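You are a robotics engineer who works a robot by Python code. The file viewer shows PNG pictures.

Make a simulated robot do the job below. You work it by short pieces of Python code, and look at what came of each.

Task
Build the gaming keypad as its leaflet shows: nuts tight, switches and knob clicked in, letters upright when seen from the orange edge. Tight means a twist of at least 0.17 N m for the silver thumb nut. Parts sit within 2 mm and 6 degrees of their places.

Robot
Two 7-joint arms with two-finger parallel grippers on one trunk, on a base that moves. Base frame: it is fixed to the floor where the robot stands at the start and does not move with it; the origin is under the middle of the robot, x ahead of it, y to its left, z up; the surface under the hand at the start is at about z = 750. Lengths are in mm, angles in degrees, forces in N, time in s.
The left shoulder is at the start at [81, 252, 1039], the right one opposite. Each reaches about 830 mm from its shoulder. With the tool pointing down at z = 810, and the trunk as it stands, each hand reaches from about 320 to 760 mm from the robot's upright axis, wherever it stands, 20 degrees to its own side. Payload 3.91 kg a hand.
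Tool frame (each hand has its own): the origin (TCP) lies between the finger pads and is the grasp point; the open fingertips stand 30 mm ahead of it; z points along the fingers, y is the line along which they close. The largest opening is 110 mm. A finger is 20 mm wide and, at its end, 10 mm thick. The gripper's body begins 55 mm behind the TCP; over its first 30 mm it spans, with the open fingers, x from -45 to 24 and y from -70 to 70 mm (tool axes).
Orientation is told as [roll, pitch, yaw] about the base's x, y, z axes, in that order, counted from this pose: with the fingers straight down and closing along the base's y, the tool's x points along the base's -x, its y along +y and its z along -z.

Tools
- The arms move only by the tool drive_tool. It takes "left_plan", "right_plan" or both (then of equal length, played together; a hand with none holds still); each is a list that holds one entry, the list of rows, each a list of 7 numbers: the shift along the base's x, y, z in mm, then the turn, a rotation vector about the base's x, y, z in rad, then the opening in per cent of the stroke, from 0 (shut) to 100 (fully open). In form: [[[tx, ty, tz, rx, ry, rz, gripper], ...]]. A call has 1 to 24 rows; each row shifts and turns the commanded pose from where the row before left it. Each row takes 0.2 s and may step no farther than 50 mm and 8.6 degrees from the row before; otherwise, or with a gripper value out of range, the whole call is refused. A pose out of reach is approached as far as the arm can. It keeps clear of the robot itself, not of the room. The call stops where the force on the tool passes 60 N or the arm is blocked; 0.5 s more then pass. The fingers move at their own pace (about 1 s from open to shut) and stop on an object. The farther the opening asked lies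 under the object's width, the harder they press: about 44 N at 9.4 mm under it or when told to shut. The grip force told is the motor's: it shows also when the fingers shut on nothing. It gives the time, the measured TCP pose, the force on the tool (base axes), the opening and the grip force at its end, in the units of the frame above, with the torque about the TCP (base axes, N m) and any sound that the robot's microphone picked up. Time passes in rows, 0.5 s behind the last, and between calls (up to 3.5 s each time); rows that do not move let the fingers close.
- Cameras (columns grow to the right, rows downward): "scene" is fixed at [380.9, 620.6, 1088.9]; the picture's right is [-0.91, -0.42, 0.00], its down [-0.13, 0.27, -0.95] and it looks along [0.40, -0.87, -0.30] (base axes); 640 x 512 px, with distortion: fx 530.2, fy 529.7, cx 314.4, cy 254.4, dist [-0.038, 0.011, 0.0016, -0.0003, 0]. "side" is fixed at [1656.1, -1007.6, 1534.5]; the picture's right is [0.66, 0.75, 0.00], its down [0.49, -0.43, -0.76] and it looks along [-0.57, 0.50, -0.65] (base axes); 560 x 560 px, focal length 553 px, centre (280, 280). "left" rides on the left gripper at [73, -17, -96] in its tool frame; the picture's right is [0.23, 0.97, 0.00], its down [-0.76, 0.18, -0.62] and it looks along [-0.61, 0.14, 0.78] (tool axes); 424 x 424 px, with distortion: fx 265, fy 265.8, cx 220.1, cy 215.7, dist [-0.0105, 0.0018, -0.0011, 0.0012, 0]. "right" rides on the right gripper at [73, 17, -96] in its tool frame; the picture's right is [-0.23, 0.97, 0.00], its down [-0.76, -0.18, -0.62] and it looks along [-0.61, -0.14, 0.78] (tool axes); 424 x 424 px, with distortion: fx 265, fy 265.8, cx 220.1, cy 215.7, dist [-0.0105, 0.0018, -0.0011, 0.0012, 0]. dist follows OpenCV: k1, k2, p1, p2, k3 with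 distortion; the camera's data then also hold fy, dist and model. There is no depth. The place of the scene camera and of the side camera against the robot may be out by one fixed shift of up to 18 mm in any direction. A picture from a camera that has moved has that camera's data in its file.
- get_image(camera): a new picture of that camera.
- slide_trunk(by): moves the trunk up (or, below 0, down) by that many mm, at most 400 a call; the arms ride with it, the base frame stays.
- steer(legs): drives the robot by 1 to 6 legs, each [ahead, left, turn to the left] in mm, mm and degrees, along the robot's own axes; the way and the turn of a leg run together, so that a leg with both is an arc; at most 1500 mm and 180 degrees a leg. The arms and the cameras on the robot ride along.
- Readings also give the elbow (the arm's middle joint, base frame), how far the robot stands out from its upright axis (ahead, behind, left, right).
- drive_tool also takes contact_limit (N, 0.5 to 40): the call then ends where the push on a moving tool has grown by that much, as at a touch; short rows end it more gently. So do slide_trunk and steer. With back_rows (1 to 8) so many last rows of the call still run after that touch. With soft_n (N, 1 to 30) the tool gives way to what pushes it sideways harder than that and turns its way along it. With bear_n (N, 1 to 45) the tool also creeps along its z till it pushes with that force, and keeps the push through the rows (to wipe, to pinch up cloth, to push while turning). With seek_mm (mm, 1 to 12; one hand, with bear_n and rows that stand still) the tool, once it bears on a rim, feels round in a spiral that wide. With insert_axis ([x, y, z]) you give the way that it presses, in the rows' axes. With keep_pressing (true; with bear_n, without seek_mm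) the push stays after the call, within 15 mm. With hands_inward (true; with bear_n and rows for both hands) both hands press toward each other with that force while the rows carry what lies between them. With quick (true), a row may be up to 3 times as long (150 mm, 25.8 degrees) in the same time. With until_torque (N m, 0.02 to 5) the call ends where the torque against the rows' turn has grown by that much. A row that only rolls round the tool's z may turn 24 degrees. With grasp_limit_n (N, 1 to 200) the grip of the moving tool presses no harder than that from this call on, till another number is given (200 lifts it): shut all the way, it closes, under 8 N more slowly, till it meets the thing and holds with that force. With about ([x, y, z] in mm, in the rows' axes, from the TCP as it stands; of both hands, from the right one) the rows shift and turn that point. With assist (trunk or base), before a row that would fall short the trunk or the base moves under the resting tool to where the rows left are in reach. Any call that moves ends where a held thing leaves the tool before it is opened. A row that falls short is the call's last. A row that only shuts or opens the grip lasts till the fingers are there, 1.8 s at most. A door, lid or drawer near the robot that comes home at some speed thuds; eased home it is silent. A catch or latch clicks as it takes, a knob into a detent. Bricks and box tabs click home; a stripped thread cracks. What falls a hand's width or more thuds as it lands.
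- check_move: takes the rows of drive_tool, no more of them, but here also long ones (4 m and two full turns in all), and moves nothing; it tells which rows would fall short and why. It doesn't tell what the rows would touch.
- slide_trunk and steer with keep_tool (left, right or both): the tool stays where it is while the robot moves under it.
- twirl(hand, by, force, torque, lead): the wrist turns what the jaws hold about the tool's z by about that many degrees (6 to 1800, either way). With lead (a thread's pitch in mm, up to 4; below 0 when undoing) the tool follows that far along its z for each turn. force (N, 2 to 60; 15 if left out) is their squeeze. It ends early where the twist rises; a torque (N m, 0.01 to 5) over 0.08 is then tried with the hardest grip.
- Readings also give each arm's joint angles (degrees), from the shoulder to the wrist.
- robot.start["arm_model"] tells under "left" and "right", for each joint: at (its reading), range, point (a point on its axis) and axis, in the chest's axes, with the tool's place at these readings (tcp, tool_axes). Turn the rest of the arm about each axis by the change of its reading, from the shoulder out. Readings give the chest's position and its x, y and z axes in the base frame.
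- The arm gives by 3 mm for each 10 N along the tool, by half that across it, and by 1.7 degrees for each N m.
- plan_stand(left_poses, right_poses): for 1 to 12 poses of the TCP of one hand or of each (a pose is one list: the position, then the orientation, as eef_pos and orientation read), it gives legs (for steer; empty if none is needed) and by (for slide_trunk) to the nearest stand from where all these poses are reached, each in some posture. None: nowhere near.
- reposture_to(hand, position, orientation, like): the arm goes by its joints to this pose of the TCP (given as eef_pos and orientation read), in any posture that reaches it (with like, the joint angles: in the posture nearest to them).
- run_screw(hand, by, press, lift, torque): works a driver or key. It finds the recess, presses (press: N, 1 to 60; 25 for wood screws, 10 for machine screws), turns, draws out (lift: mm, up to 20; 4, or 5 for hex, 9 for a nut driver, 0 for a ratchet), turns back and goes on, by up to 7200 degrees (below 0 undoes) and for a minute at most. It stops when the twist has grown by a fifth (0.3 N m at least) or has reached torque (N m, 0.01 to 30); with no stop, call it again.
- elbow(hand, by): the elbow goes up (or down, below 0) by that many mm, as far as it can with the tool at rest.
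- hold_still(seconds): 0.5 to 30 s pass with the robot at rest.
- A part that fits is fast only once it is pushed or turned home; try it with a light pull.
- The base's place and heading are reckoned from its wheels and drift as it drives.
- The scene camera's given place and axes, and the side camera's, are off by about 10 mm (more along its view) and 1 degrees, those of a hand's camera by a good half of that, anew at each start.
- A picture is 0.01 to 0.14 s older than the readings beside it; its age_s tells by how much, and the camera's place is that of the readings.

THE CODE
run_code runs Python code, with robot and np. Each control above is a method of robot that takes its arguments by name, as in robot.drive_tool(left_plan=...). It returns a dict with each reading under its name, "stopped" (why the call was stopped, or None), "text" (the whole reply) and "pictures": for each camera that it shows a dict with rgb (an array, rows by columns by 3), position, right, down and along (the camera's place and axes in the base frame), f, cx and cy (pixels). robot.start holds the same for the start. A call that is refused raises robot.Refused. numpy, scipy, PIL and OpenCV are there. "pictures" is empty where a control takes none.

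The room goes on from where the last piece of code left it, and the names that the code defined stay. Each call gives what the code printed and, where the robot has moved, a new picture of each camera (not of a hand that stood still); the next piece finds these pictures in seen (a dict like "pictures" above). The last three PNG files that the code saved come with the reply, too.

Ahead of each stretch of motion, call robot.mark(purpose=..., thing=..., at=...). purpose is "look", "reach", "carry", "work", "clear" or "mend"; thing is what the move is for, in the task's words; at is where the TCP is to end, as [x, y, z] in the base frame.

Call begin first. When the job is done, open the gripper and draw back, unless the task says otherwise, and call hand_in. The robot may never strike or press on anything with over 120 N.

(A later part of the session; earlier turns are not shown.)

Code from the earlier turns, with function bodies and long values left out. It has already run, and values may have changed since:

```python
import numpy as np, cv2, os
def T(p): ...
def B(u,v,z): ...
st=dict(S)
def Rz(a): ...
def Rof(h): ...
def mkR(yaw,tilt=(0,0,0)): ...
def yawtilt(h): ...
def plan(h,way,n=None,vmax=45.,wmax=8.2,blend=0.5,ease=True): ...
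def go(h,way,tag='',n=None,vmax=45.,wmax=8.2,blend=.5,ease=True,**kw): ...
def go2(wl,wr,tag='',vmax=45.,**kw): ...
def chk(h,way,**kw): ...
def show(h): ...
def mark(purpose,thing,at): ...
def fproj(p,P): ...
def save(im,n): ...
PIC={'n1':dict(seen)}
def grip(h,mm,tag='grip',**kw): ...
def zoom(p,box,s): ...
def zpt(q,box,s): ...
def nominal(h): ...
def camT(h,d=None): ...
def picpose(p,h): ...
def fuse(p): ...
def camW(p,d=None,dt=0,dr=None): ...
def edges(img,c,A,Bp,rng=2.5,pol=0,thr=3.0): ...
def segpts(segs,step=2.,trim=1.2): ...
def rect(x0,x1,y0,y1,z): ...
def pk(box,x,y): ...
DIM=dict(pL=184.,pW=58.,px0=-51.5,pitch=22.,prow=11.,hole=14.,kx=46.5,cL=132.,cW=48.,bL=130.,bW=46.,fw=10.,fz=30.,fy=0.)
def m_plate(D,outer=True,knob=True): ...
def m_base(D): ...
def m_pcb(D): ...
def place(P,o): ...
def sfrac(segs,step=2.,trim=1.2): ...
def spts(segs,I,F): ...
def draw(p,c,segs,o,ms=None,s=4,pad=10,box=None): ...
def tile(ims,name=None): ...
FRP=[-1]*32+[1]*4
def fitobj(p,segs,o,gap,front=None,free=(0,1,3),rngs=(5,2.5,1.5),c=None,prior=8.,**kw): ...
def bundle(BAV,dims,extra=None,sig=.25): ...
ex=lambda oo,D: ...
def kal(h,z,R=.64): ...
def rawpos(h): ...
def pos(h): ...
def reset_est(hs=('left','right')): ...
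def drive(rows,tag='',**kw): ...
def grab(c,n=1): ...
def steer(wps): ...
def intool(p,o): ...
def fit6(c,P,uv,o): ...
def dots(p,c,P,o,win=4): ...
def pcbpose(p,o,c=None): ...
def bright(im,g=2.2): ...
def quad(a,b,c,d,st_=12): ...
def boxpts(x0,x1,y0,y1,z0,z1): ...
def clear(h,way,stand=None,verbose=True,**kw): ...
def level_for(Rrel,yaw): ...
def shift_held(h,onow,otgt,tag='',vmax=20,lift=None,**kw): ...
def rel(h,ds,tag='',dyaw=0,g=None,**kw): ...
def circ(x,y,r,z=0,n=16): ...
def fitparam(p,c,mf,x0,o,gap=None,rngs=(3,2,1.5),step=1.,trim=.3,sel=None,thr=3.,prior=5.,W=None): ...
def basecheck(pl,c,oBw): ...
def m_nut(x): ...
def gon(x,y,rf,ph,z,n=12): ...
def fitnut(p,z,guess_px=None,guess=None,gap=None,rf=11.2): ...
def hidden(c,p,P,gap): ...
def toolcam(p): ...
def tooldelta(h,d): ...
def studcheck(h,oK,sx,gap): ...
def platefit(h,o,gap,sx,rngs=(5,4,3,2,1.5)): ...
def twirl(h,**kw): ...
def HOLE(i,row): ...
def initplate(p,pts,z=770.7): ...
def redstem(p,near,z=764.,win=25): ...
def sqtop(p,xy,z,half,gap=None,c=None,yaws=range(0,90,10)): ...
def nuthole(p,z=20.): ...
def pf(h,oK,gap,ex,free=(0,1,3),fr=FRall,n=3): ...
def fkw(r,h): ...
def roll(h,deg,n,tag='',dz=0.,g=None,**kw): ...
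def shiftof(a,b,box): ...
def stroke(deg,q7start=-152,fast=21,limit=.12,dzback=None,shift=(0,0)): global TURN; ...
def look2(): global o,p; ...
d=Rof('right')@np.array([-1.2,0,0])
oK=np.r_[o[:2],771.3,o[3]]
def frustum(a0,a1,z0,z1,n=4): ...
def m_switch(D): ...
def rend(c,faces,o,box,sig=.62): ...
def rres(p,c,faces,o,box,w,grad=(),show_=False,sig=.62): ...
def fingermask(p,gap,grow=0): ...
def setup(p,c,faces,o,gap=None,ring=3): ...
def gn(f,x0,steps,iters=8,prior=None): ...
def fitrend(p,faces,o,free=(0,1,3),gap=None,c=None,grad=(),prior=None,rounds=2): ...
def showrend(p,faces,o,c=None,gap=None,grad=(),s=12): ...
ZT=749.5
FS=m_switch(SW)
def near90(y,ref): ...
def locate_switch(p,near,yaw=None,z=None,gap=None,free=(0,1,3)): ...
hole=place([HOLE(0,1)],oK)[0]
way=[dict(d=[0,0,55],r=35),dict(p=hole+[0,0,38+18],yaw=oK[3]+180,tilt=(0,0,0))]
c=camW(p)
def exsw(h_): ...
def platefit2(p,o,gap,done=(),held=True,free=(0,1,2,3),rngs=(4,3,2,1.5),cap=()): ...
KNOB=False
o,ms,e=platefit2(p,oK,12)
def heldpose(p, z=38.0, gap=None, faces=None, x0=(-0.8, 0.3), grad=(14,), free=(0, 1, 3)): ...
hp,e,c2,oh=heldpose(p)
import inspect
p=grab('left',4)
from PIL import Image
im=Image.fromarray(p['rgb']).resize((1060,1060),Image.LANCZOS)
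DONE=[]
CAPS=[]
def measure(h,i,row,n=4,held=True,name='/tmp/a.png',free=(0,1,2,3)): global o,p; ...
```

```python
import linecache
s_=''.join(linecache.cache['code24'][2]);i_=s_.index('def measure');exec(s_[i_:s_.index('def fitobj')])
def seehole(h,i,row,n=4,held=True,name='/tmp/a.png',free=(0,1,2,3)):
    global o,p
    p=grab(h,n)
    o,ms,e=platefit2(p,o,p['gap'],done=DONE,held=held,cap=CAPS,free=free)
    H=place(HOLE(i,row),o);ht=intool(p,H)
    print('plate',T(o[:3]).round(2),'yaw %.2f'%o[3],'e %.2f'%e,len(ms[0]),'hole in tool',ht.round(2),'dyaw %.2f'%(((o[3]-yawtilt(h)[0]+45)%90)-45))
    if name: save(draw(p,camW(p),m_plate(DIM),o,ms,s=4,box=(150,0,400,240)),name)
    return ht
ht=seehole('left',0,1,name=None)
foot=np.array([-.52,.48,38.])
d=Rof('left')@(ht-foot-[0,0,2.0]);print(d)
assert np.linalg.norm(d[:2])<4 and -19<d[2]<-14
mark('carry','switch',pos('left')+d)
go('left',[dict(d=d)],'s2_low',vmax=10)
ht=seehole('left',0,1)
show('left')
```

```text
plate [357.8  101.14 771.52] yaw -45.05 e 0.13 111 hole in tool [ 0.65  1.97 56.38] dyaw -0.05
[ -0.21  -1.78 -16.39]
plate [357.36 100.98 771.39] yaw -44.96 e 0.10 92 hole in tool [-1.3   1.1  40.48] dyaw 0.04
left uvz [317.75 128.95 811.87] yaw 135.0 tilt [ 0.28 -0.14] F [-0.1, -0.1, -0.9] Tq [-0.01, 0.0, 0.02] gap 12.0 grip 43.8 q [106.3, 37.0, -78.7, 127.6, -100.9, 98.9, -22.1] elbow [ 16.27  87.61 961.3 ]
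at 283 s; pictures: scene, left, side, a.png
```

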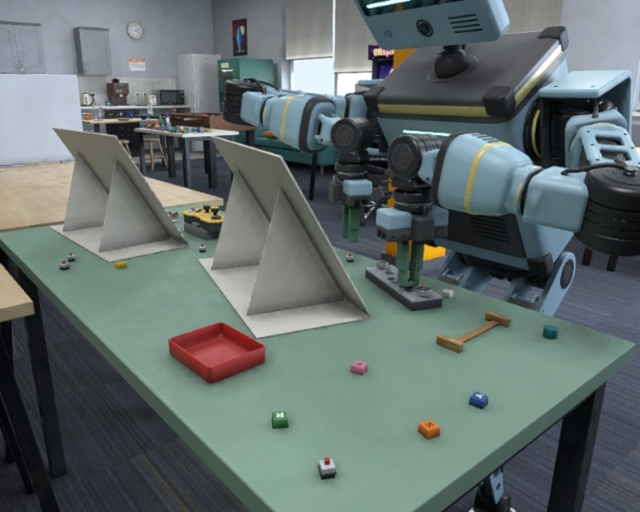

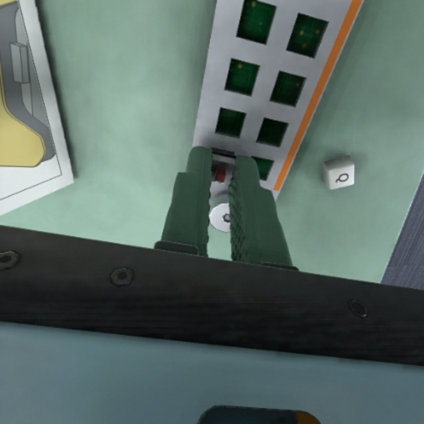

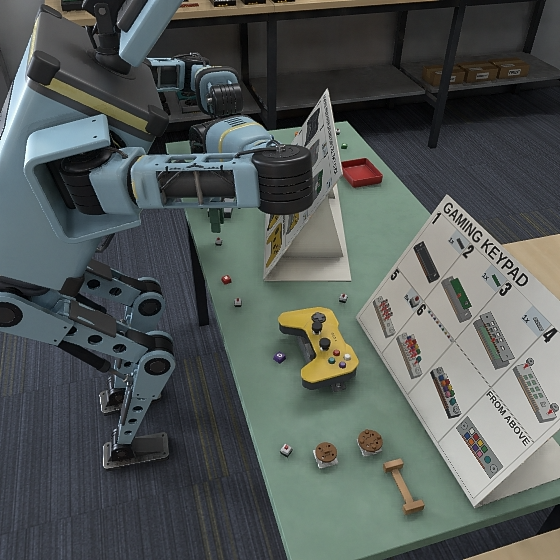

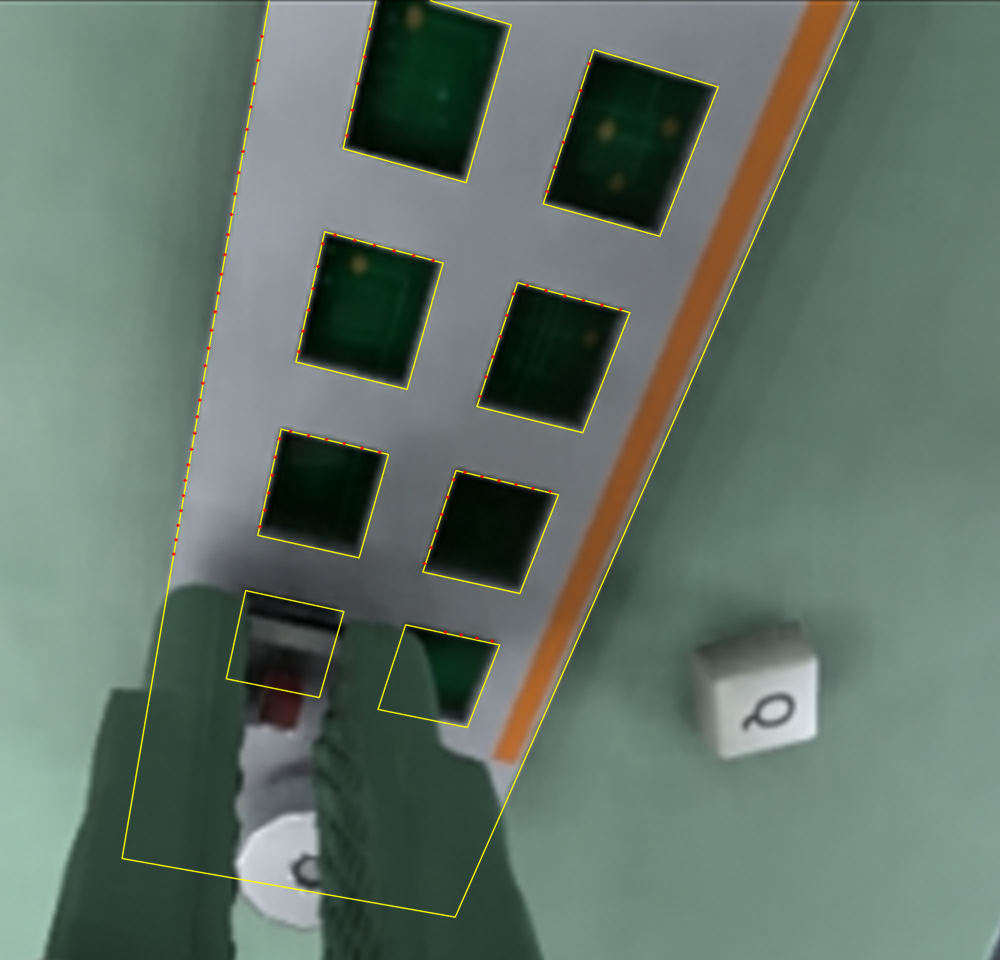

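```python
e=Rof('left')@np.r_[(ht-foot)[:2]*.75,0]
mark('work','switch',pos('left')+e+[0,0,-7.5])
r=rel('left',[e+[0,0,-1.2]]+[[0,0,-1.3]]*5,'s2_in',contact_limit=8)
show('left')
ht=seehole('left',0,1)
print(r['text'][:1200])
```

```text
left uvz [317.76 128.7  804.2 ] yaw 135.0 tilt [ 0.28 -0.  ] F [-1.6, -0.5, 1.7] Tq [0.0, 0.06, -0.03] gap 12.0 grip 43.7 q [105.5, 37.2, -79.4, 127.4, -102.1, 98.4, -22.5] elbow [ 15.15  87.43 956.7 ]
plate [358.12 101.23 771.64] yaw -44.96 e 0.12 90 hole in tool [-0.09  0.79 32.48] dyaw 0.04
time_s: 284.7
left_eef_pos: [601.6, -249.8, 804.2]
left_orientation: [-0.2, -0.2, 135.0]
left_force: [-1.6, -0.5, 1.7]
left_ft_torque: [0.0, 0.06, -0.03]
left_finger_gap: 12.0
left_grip_force: 43.7
left_joint angles: [105.5, 37.2, -79.4, 127.4, -102.1, 98.4, -22.5]
left_elbow: [309.2, -161.6, 956.7]
right_eef_pos: [779.7, -419.5, 828.0]
right_orientation: [0.2, -0.1, 41.7]
right_force: [-0.6, 0.5, -0.2]
right_ft_torque: [0.0, 0.04, 0.02]
right_finger_gap: 25.9
right_grip_force: 0.0
right_joint angles: [132.4, 31.7, -103.0, 140.8, -91.9, 78.8, -47.7]
right_elbow: [1079.1, -481.5, 1078.2]
left joints allow a turn about the tool's z of: [150.0, -200.0]
trunk travel left (down, up): [-298.0, 216.0]
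robot x, y, heading: [556.3, -661.1, 65.6]
stands out: [453.0, 316.0, 497.0, 470.0]
chest position: [580.4, -599.6, 1048.6]
chest axes: [[0.3451, 0.7581, -0.5534], [-0.9102, 0.4142, -0.0002], [0.2291, 0.5037, 0.8329]]
stops so far: 2
at 285 s; pictures: scene, left, side, a.png
```

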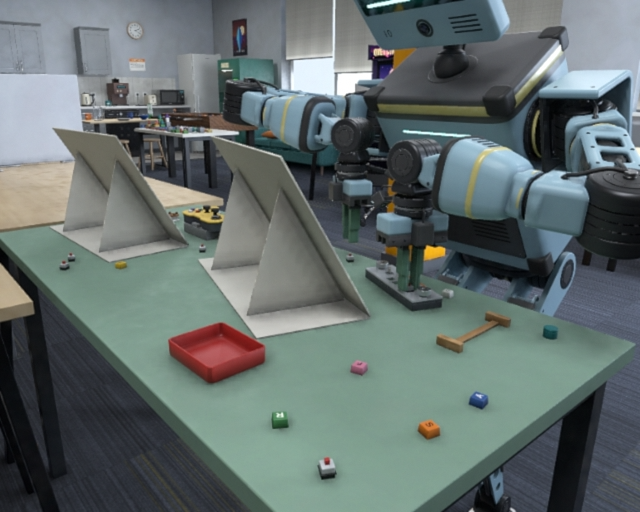

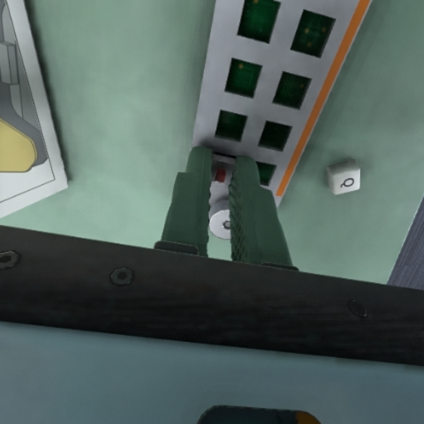

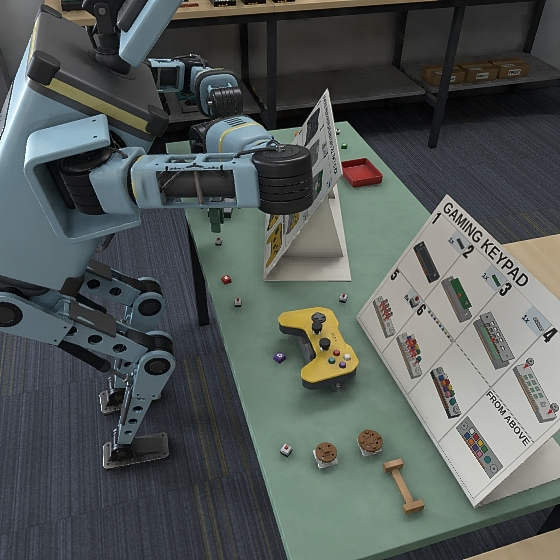

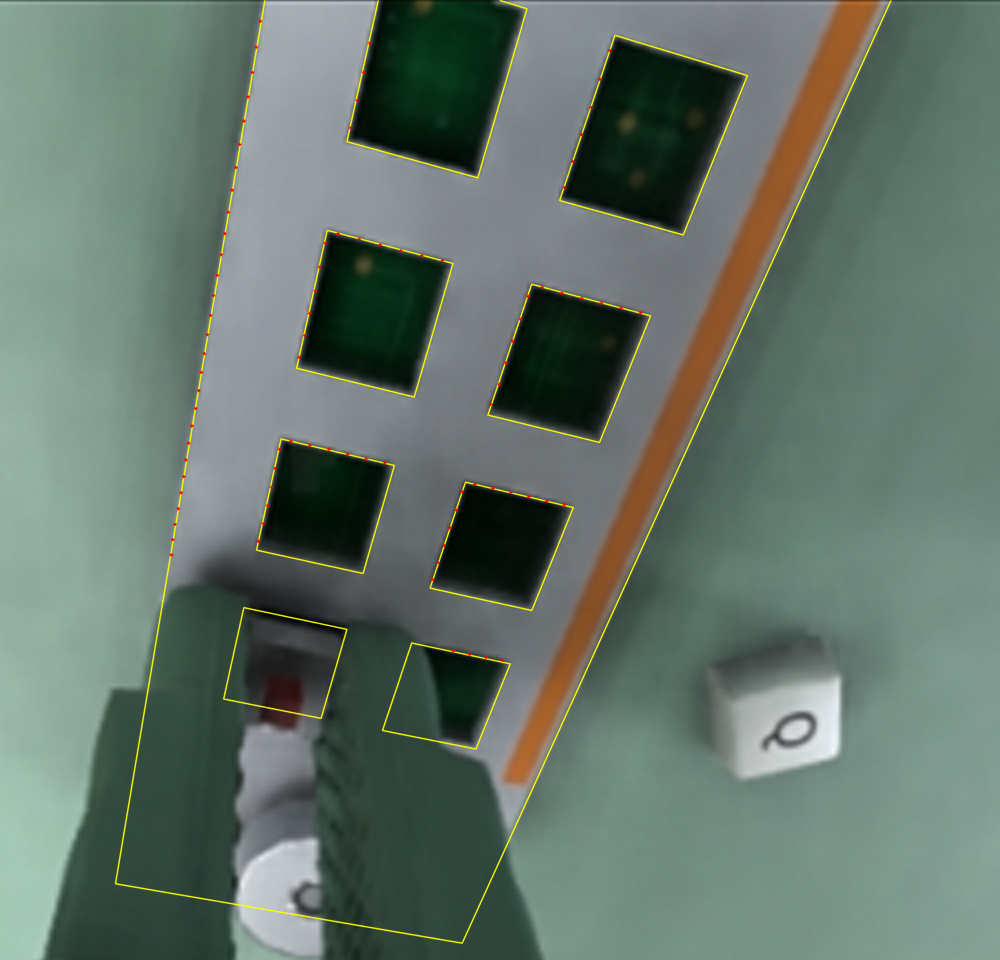

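```python
mark('work','switch',pos('left')+[0,0,-1])
r=rel('left',[[0,0,0]]*4,'s2_press',bear_n=20)
show('left')
print(r['text'][:1500])
ht=seehole('left',0,1)
```

```text
>> heard: snap
left uvz [316.51 128.57 803.6 ] yaw 135.1 tilt [ 0.42 -0.28] F [-3.6, -0.7, 19.3] Tq [-0.03, 0.08, -0.01] gap 12.0 grip 43.6 q [105.2, 37.4, -79.4, 127.5, -102.5, 98.1, -22.8] elbow [ 13.98  86.13 955.8 ]
time_s: 285.7
left_eef_pos: [600.4, -249.4, 803.6]
left_orientation: [-0.5, -0.1, 135.1]
left_force: [-3.6, -0.7, 19.3]
left_mean force: [-3.42, -1.03, 14.35]
left_ft_torque: [-0.03, 0.08, -0.01]
left_finger_gap: 12.0
left_grip_force: 43.6
left_joint angles: [105.2, 37.4, -79.4, 127.5, -102.5, 98.1, -22.8]
left_elbow: [307.6, -162.3, 955.8]
right_eef_pos: [779.4, -419.6, 827.8]
right_orientation: [0.2, -0.1, 41.7]
right_force: [-0.8, -0.4, 0.8]
right_mean force: [0.34, 0.13, 0.03]
right_ft_torque: [-0.03, -0.02, 0.0]
right_finger_gap: 25.9
right_grip_force: 0.1
right_joint angles: [132.4, 31.7, -103.1, 140.8, -91.9, 78.8, -47.7]
right_elbow: [1079.1, -481.5, 1078.2]
left joints allow a turn about the tool's z of: [150.0, -200.0]
trunk travel left (down, up): [-298.0, 216.0]
robot x, y, heading: [556.4, -661.1, 65.6]
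stands out: [452.0, 316.0, 498.0, 470.0]
chest position: [580.8, -601.4, 1050.2]
chest axes: [[0.3453, 0.7587, -0.5524], [-0.9101, 0.4143, 0.0001], [0.2289, 0.5028, 0.8336]]
heard: snap
stops so far: 2
plate [357.62 101.9  771.19] yaw -44.94 e 0.11 90 hole in tool [ 0.24  0.47 31.47] dyaw -0.04
at 286 s; pictures: scene, side, a.png
```

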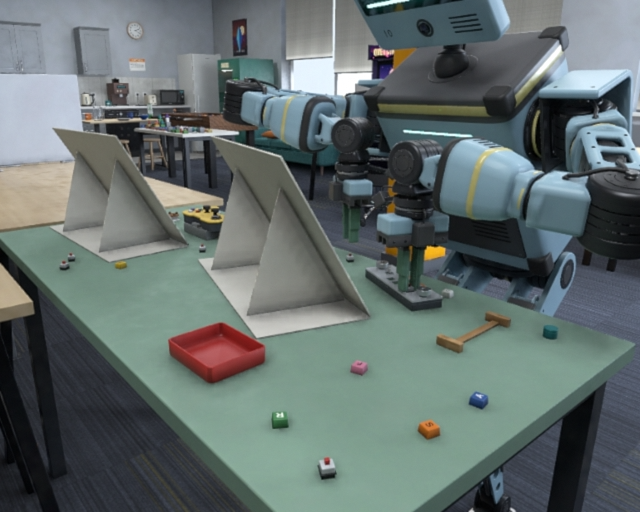

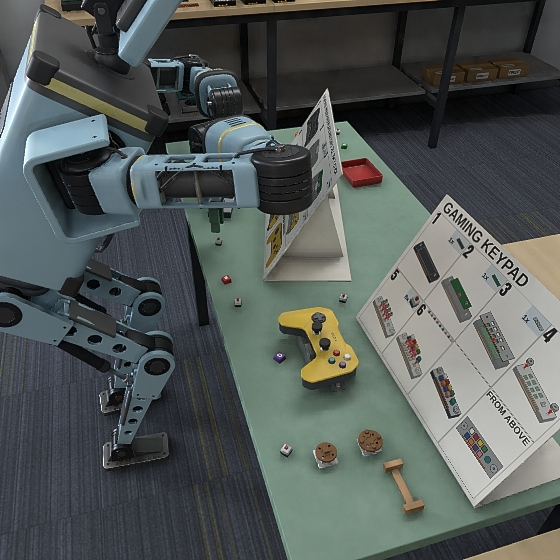

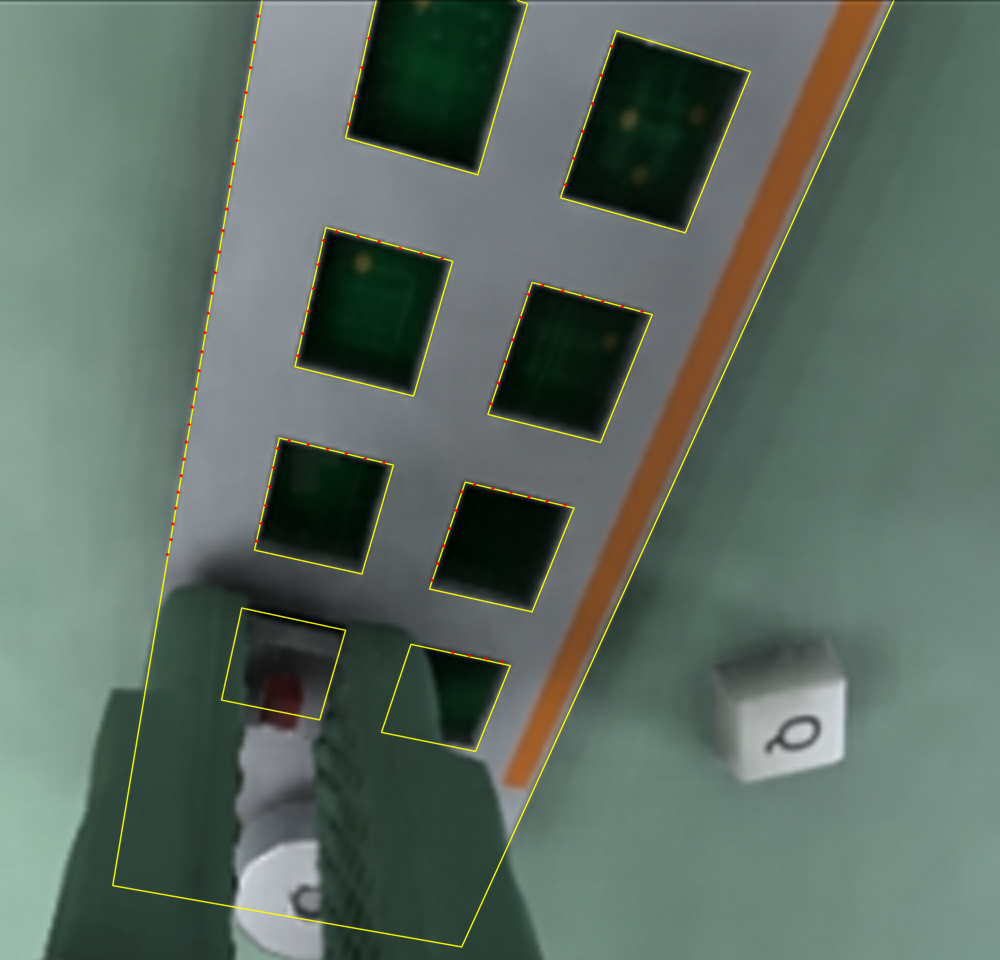

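```python
show('left')
mark('work','switch',pos('left')+[0,0,1.5])
r=rel('left',[[0,0,1.0]]*3+[[0,0,0]]*2,'s2_pull')
show('left');print(st['left_mean force'])
ht=seehole('left',0,1,name=None)
```

```text
left uvz [316.25 129.73 802.66] yaw 135.1 tilt [ 0.42 -0.28] F [-3.6, -0.7, 19.3] Tq [-0.03, 0.08, -0.01] gap 12.0 grip 43.6 q [105.2, 37.4, -79.4, 127.5, -102.5, 98.1, -22.8] elbow [ 13.98  86.13 955.8 ]
left uvz [316.55 128.7  803.61] yaw 135.0 tilt [ 0.28 -0.14] F [-4.5, -1.4, 14.5] Tq [-0.08, 0.08, 0.0] gap 12.0 grip 44.3 q [105.2, 37.3, -79.4, 127.3, -102.4, 98.2, -22.8] elbow [ 13.19  89.06 954.4 ]
[-5.11, -1.61, 15.36]
plate [358.01 101.51 771.35] yaw -44.98 e 0.11 90 hole in tool [ 0.23  0.47 31.49] dyaw 0.02
at 287 s; pictures: scene, side
```

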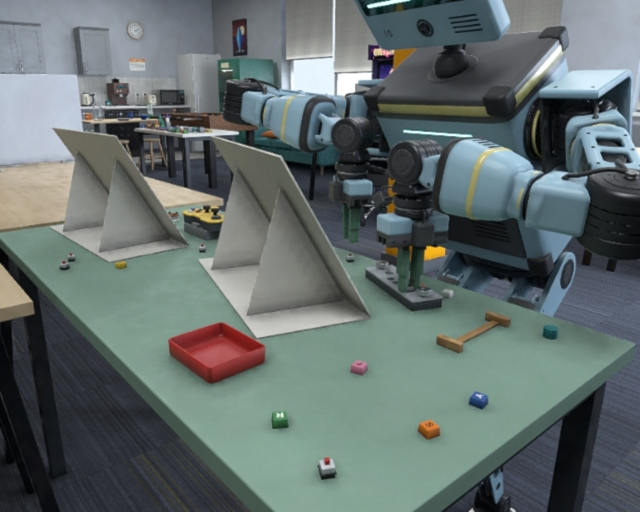

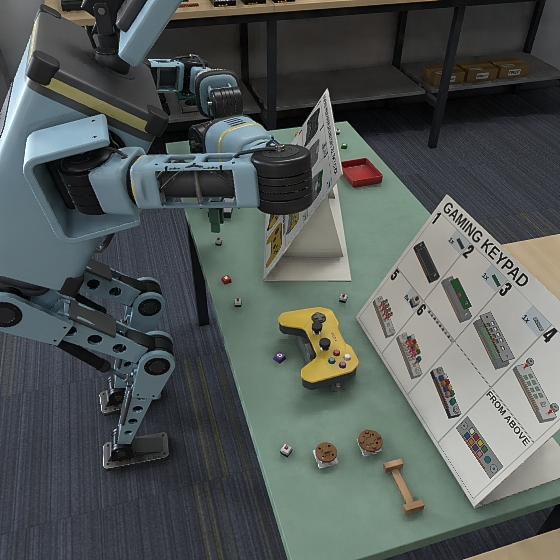

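```python
for k in range(3):
    F=st['left_force'][2]
    if F<-1.5:break
    dz=min(6,(F+2.5)/3.0)
    r=rel('left',[[0,0,dz/2]]*2,'s2_pull')
    print(dz);show('left')
ht=seehole('left',0,1,name=None)
```

```text
5.666666666666667
left uvz [317.21 129.65 803.33] yaw 135.0 tilt [ 0.28 -0.14] F [-1.2, 1.4, -3.7] Tq [0.05, -0.03, 0.0] gap 12.0 grip 43.7 q [105.3, 37.2, -79.3, 127.4, -102.3, 98.3, -22.6] elbow [ 13.87  87.83 955.2 ]
plate [358.18 101.81 771.73] yaw -45.32 e 0.13 90 hole in tool [ 0.24  0.47 31.4 ] dyaw -0.32
at 288 s; pictures: scene, side
```

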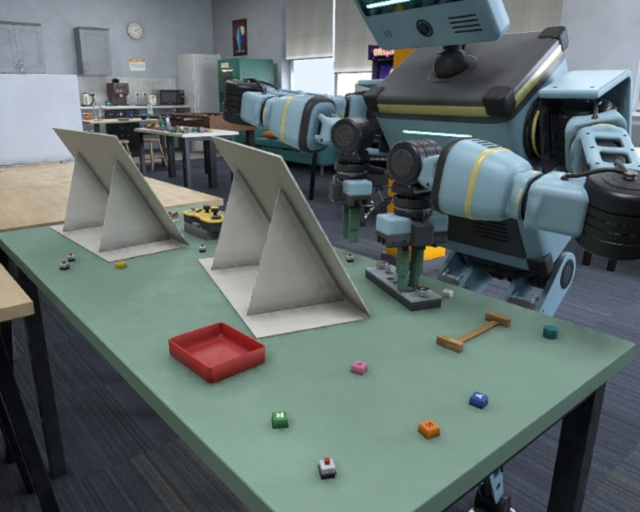

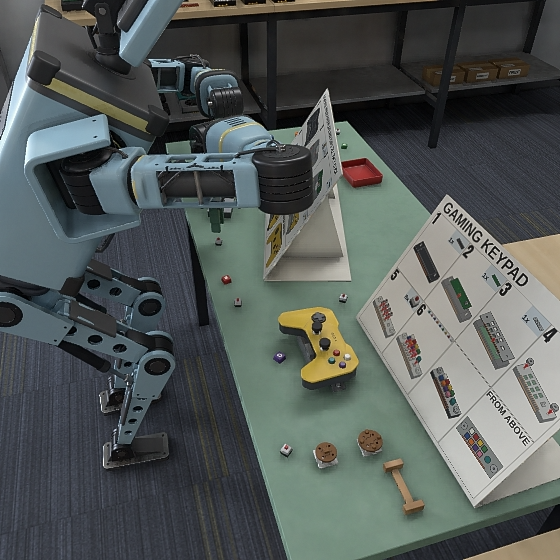

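```python
DONE=[(0,1)];oP=o.copy();oP[3]=-44.97;oP[:3]=B(357.9,101.3,771.4)
pr=grab('right',4)
S3,e=locate_switch(pr,B(550.4,47.9,ZT),yaw=42.2,gap=pr['gap'])
print(T(S3[:3]),S3[3],e,intool(pr,S3))
tile([showrend(pr,FS,S3,gap=pr['gap'],grad=(14,)),cv2.resize(pr['rgb'],None,fx=2,fy=2)],'/tmp/a.png')
clear('left',[dict(d=[0,0,30]),dict(p=B(130,40,900),yaw=100,tilt=[0,0,0])])
H=place(HOLE(3,1),oP);print(T(H))
clear('right',[dict(d=[0,0,-30]),dict(d=[0,0,50]),dict(p=H+[0,0,57],yaw=-45,tilt=[0,0,0])])
```

```text
[550.95  47.42 749.5 ] 42.63101299069834 4.852122559173192 [ 0.21 -1.53 78.65]
left clearance {'upper': (332, 0), 'elbow': (323, 0), 'fore': (172, 0), 'wrist': (133, 0), 'body': (87, 0), 'fing': (100, 0)} of 7 ik err 22.5 q [113.0, 80.0, -65.0, 142.0, -76.0, 101.0, -82.0] elbow [-132.  -97. 1035.]
[378.5 105.9 771.4]
right clearance {'upper': (83, 8), 'elbow': (74, 8), 'fore': (89, 7), 'wrist': (134, 0), 'body': (93, 13), 'fing': (95, 13)} of 14 ik err 0.0 q [131.0, 2.0, -100.0, 107.0, -85.0, 78.0, 35.0] elbow [ 678.  150. 1079.]
at 288 s; pictures: a.png
```

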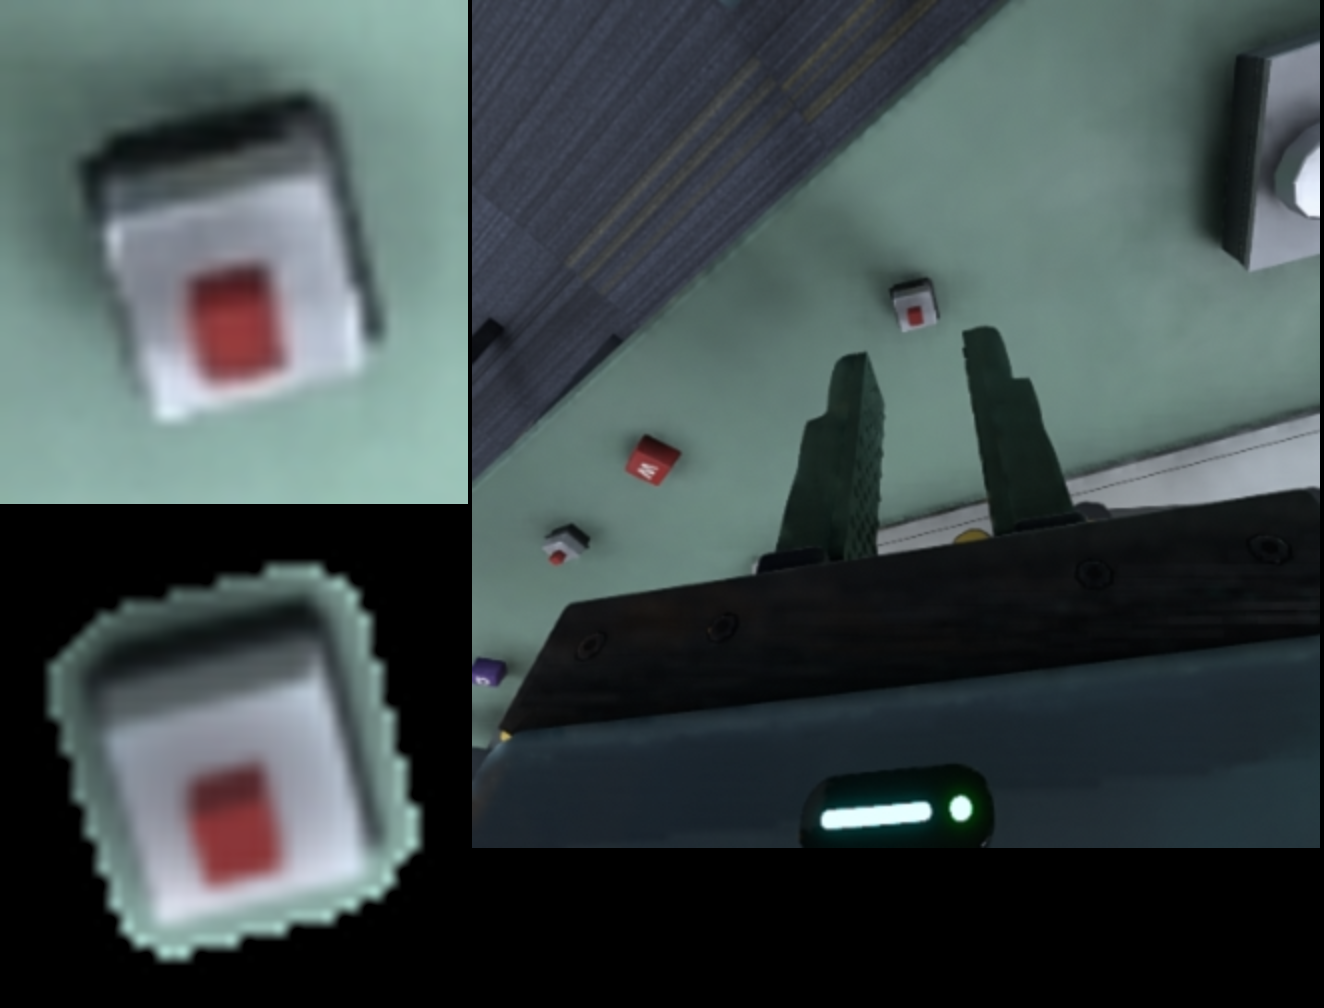

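```python
for P,y in [((110,90,880),135),((130,110,880),135),((90,90,880),120),((150,100,870),135)]:
    print(P,y);clear('left',[dict(d=[0,0,30]),dict(p=B(*P),yaw=y,tilt=[0,0,0])])
    print(chk('left',[dict(d=[0,0,30]),dict(p=B(*P),yaw=y,tilt=[0,0,0])])[:200])
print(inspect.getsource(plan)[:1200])
```

```text
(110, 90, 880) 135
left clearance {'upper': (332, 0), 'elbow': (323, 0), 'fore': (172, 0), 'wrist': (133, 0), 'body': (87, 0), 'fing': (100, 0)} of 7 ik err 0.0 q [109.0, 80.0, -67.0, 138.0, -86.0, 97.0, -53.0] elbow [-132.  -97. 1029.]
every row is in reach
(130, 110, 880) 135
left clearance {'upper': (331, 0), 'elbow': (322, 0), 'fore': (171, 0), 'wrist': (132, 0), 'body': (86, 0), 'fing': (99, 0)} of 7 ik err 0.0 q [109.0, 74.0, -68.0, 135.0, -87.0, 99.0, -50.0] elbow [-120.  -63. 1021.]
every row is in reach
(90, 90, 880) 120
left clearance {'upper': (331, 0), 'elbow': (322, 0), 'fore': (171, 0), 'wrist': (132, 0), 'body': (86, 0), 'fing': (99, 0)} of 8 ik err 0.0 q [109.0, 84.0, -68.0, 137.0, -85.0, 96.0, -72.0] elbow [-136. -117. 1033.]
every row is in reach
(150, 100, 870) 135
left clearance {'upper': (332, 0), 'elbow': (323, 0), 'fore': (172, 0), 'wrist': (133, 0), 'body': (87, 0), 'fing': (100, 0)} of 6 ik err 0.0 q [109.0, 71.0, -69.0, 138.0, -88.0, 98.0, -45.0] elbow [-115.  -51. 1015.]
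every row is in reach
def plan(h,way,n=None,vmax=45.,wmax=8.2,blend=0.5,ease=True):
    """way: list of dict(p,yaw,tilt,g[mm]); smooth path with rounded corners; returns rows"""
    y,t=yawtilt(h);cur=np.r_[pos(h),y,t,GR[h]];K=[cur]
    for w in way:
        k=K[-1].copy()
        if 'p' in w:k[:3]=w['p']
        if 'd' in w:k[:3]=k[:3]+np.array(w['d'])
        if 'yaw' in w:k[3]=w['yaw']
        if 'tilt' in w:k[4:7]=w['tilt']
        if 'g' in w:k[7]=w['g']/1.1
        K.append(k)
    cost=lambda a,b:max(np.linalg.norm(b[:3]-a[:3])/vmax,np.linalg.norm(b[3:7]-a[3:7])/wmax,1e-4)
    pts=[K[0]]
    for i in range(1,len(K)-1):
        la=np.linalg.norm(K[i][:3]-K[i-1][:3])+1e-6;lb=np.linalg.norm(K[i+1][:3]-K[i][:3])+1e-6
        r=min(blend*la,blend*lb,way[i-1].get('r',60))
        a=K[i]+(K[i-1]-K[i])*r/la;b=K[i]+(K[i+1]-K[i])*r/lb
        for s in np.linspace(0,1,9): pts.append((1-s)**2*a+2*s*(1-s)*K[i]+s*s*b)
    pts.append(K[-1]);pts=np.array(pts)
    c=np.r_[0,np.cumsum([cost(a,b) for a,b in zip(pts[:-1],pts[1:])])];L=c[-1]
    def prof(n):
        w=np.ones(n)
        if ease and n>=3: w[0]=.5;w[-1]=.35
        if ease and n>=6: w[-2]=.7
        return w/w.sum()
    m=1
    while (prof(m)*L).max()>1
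at 288 s; pictures: scene, side
```

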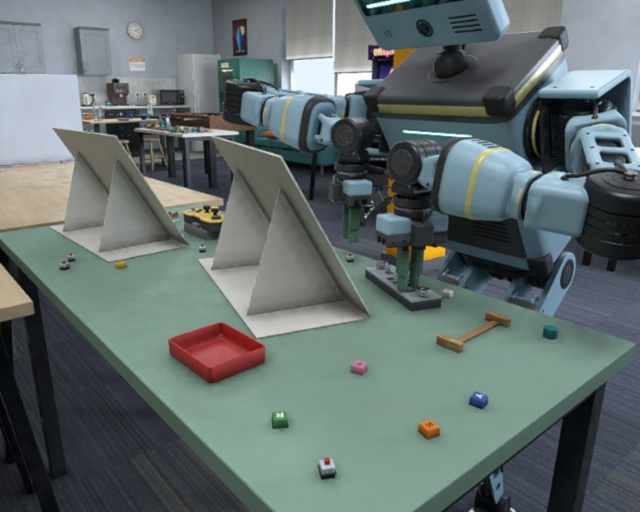

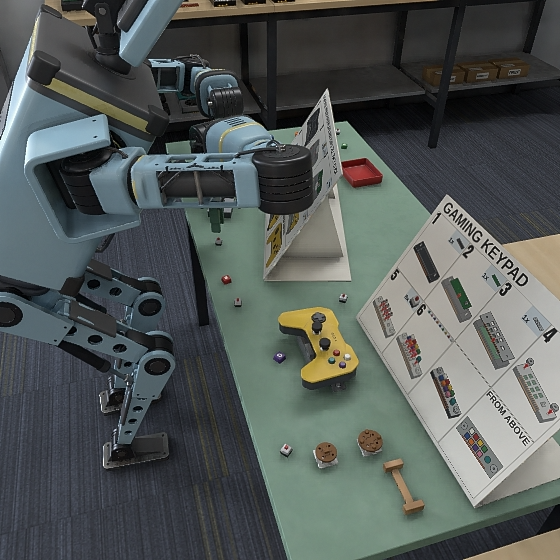

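```python
mark('clear','switch',pos('left')+[0,0,35])
grip('left',20)
G=np.r_[S3[:2],ZT+38]
mark('reach','switch',G)
go2([dict(d=[0,0,35])],[dict(p=G,yaw=S3[3],tilt=[0,0,0],g=21)],'s3_down',vmax=18)
show('left');show('right')
pl=grab('left',4);PIC['s2_seated']=pl
pr=grab('right',4);PIC['s3_open']=pr
S3b,e=locate_switch(pr,S3,yaw=S3[3],gap=pr['gap']);print(T(S3b[:3]),S3b[3],e,intool(pr,S3b))
tile([zoom(pl,(150,60,330,240),5),zoom(pr,(150,100,290,240),5)],'/tmp/a.png')
```

```text
left uvz [317.59 129.7  839.38] yaw 135.0 tilt [ 0.28 -0.14] F [0.2, -0.3, -0.2] Tq [0.02, 0.01, -0.01] gap 19.8 grip 0.1 q [108.6, 36.8, -76.0, 128.1, -97.0, 101.2, -21.4] elbow [ 11.76  92.92 972.5 ]
right uvz [551.05  47.04 787.26] yaw 42.6 tilt [-0.14  0.01] F [0.3, -0.1, -1.0] Tq [0.03, 0.01, -0.04] gap 21.4 grip 0.0 q [127.2, 31.0, -107.6, 139.8, -100.2, 77.5, -47.6] elbow [ 843.22  121.58 1050.2 ]
[551.12  48.99 749.5 ] 42.02145909486515 6.357935772958265 [-1.96  0.8  37.49]
at 290 s; pictures: scene, right, left, side, a.png
```

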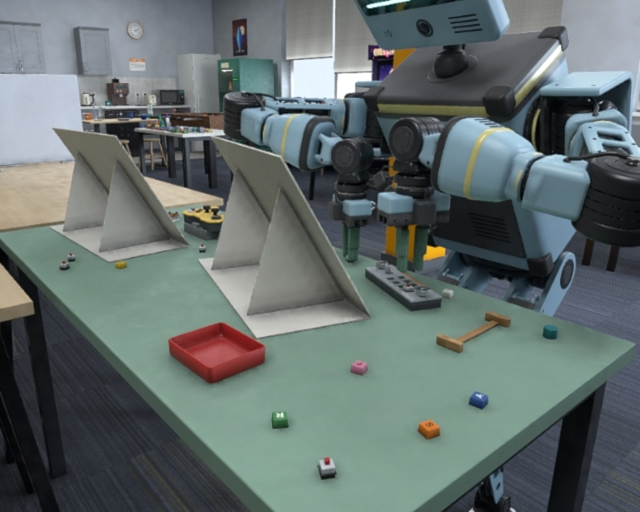

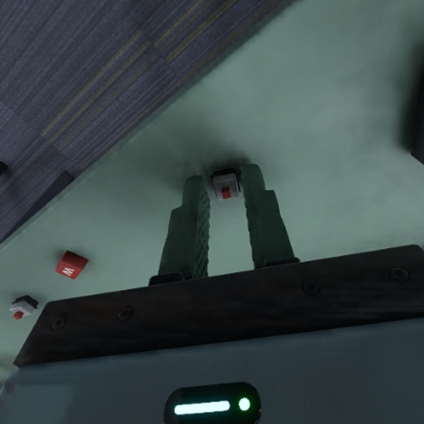

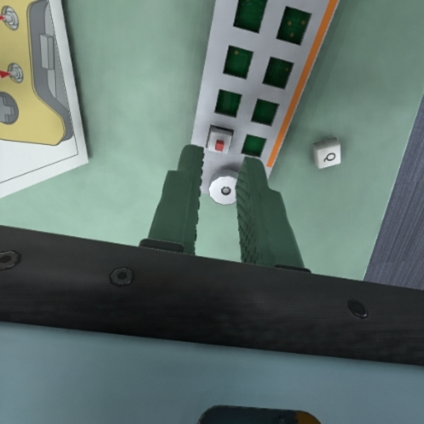

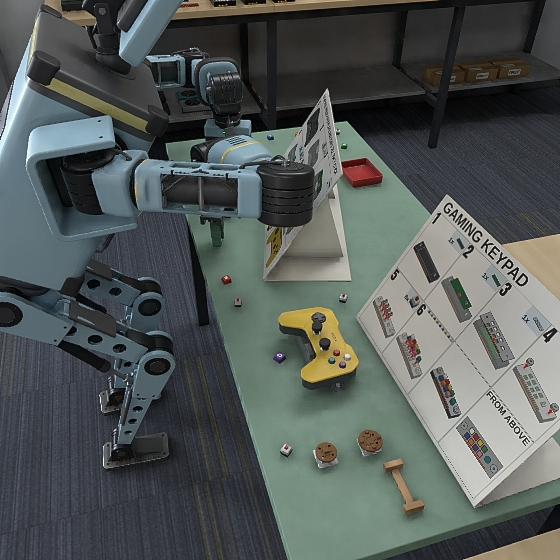

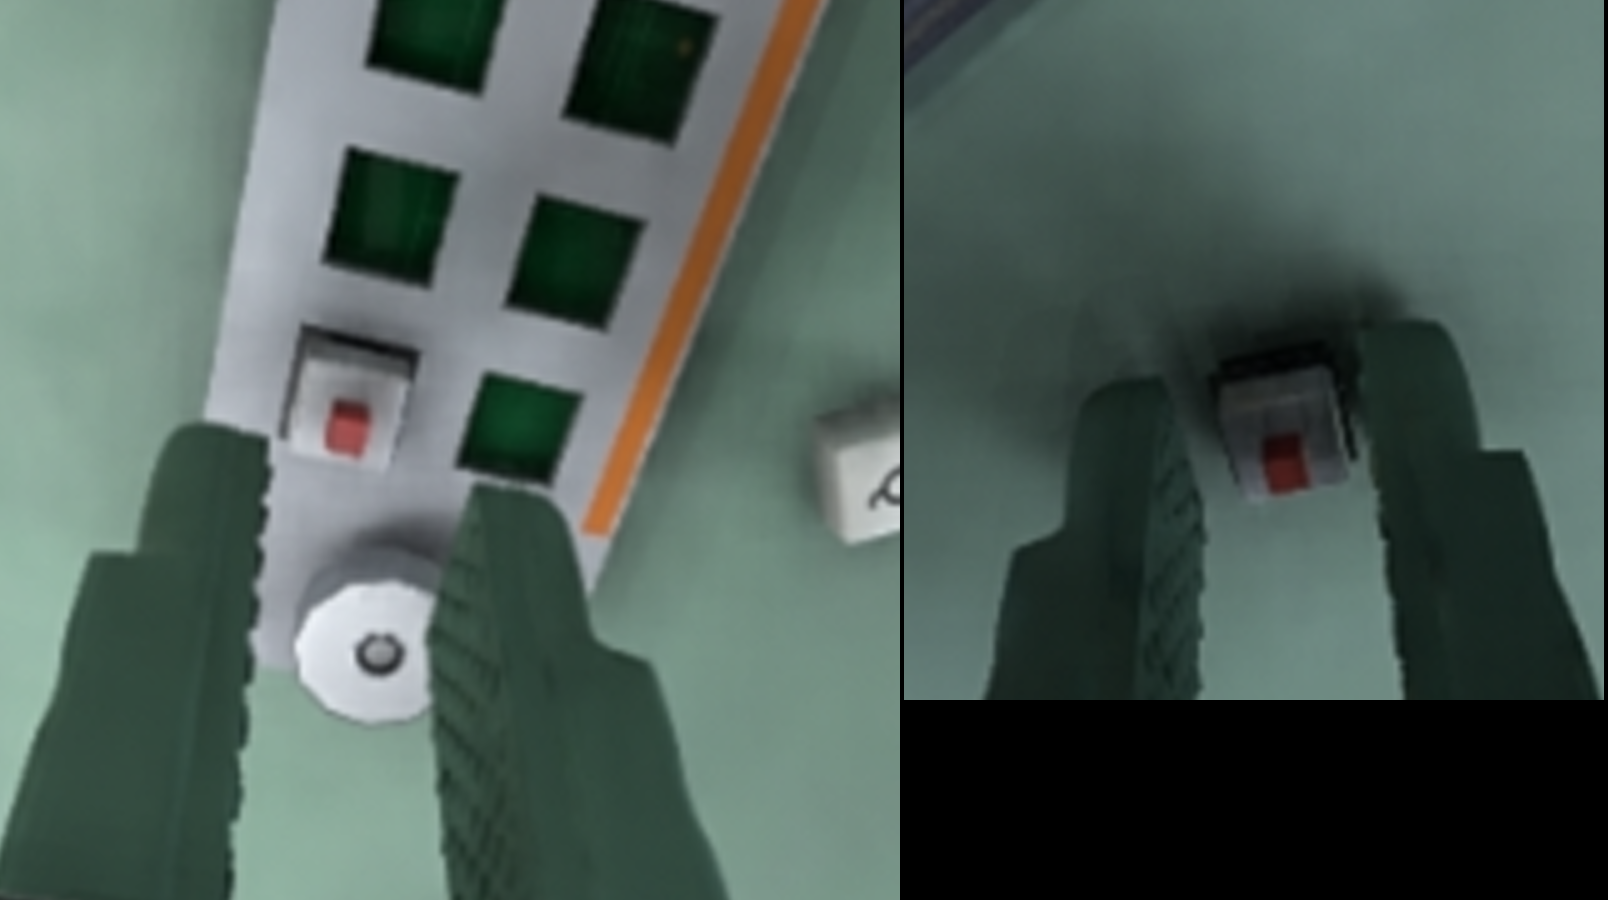

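```python
oo,ms,e=platefit2(pl,oP,pl['gap'],done=DONE,held=False);print(T(oo[:3]),oo[3],e)
Hs=place(HOLE(0,1),oo)
for fr in [(2,),(0,1,2,3)]:
    s_,e=fitrend(pl,FS,[*Hs[:2],Hs[2]-5,oo[3]],free=fr,gap=pl['gap'],grad=(14,));print(fr,(Rz(-oo[3])@(s_[:3]-Hs)).round(2),s_[3],e)
mark('reach','switch',pos('right'))
grip('right',0)
show('right')
pr=grab('right',4);PIC['s3_held']=pr
hp,e,c2,o2=heldpose(pr,z=37.5,x0=(-2,0));print(hp,e)
tile([showrend(pl,FS,s_,gap=pl['gap'],grad=(14,)),showrend(pr,FS,o2,c=c2,gap=pr['gap'],grad=(14,))],'/tmp/a.png')
```

```text
[359.24 102.43 771.95] -45.3350995187902 0.12500510329232808
(2,) [ 0.    0.   -5.05] -45.3350995187902 4.689463198456717
(0, 1, 2, 3) [ 0.62  0.12 -3.56] -45.05316081485397 4.621026351322983
right uvz [551.14  46.76 786.92] yaw 42.6 tilt [-0.14  0.01] F [-0.2, 0.1, -0.3] Tq [-0.03, 0.0, -0.01] gap 11.9 grip 44.3 q [127.2, 31.0, -107.6, 139.8, -100.2, 77.5, -47.5] elbow [ 843.22  121.58 1050.2 ]
[-2.03 -0.01 37.5  -1.02] 4.991024752332349
at 290 s; pictures: scene, right, side, a.png
```

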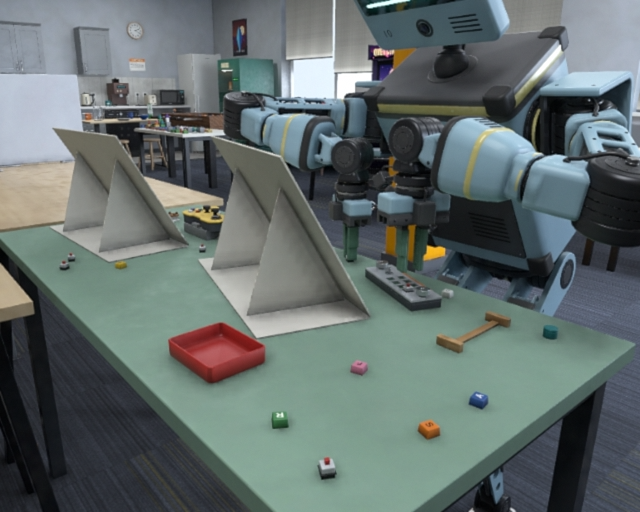

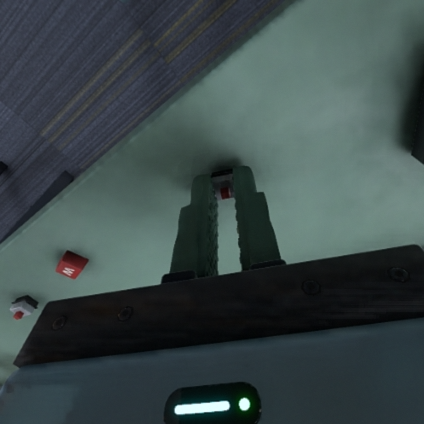

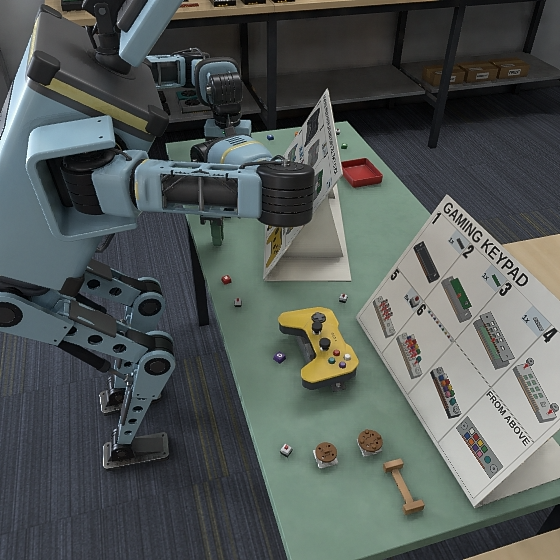

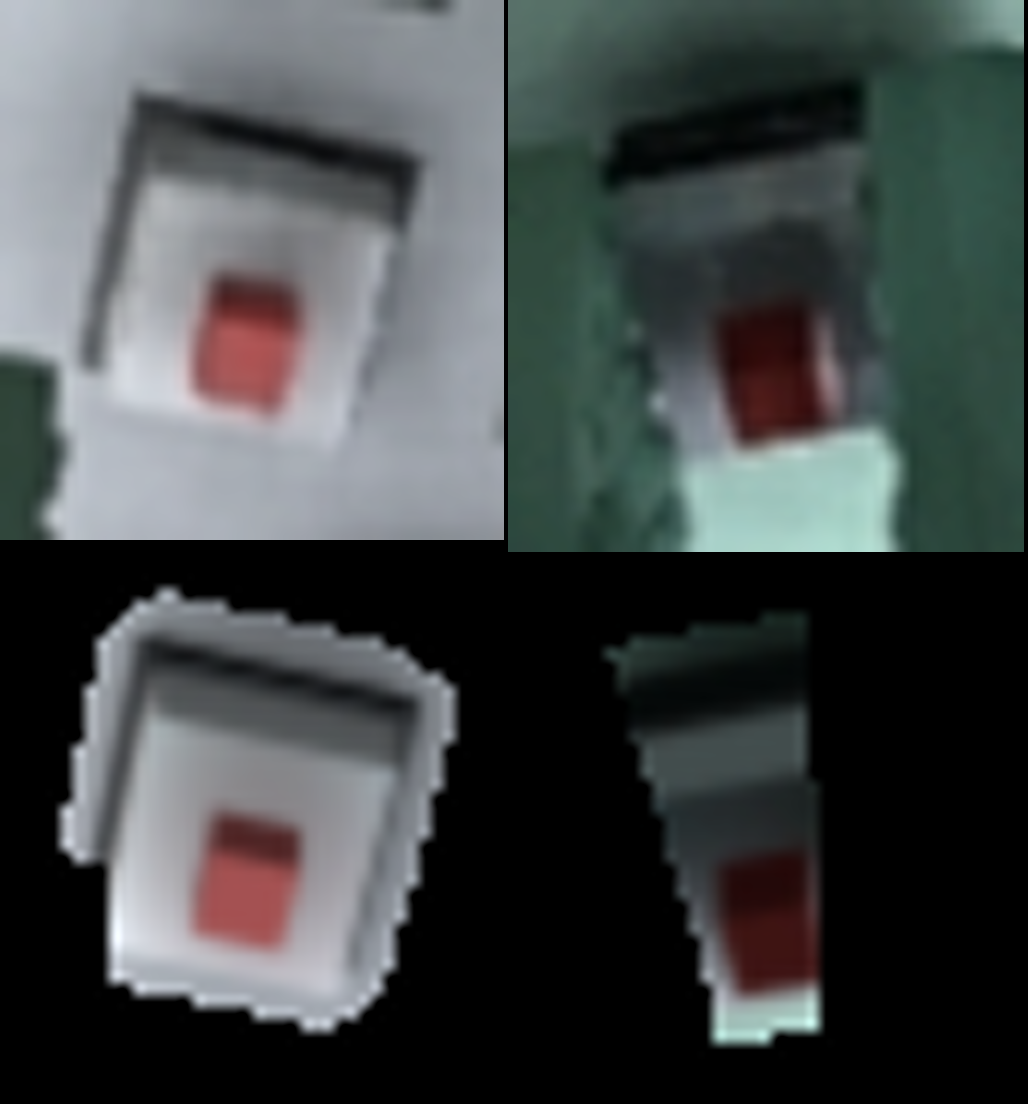

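```python
FOOT={'right':np.array([-2.03,0,37.5])}
def overhole(h,i,row,yaw,above):
    return place(HOLE(i,row),oP)+[0,0,above]-mkR(yaw,[0,0,0])@FOOT[h]
P=overhole('right',3,1,-45,5)
wr=[dict(d=[0,0,62],r=30),dict(p=P+[0,0,30],yaw=-45,tilt=[0,0,0],r=20),dict(p=P)]
wl=[dict(d=[0,0,15],r=10),dict(p=B(80,110,885),yaw=130,tilt=[0,0,0],g=26)]
clear('right',wr);clear('left',wl)
mark('carry','switch',P)
nr=len(plan('right',wr));rl=plan('left',wl);print(nr,len(rl))
rl=rl+[[0,0,0,0,0,0,rl[-1][6]]]*(nr-len(rl))
drive({'left':rl,'right':plan('right',wr)},'s3_carry')
show('left');show('right')
p=grab('right',4);PIC['s3_over']=p
o,ms,e=platefit2(p,oP.copy(),p['gap'],done=DONE,rngs=(7,5,3,2))
ht=seehole('right',3,1,name=None)
save(draw(p,camW(p),m_plate(DIM),o,ms,s=4,box=(80,0,330,240)),'/tmp/a.png')
```

```text
right clearance {'upper': (87, 8), 'elbow': (78, 8), 'fore': (92, 6), 'wrist': (132, 13), 'body': (85, 13), 'fing': (100, 13)} of 14 ik err 0.0 q [131.0, 1.0, -102.0, 107.0, -87.0, 77.0, 35.0] elbow [ 674.  150. 1073.]
left clearance {'upper': (339, 0), 'elbow': (330, 0), 'fore': (187, 0), 'wrist': (150, 0), 'body': (103, 0), 'fing': (107, 0)} of 8 ik err 0.0 q [108.0, 82.0, -66.0, 132.0, -86.0, 98.0, -65.0] elbow [-134. -108. 1031.]
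14 8
left uvz [ 79.5  110.16 884.59] yaw 130.2 tilt [-0.06  0.08] F [0.0, -0.5, -0.2] Tq [0.0, 0.04, -0.01] gap 25.9 grip 0.0 q [109.3, 82.2, -67.9, 132.4, -86.0, 97.3, -65.2] elbow [-133.52 -112.74 1030.2 ]
right uvz [375.68 107.84 813.83] yaw -44.9 tilt [0.28 0.14] F [-1.2, 0.2, 0.1] Tq [-0.01, 0.01, 0.01] gap 11.9 grip 43.6 q [130.1, 1.4, -102.1, 106.3, -87.1, 76.6, 34.3] elbow [ 674.4   150.12 1071.  ]
plate [358.61 101.58 771.21] yaw -45.54 e 0.08 111 hole in tool [-4.18 -0.32 42.54] dyaw -0.64
at 294 s; pictures: scene, right, left, side, a.png
```

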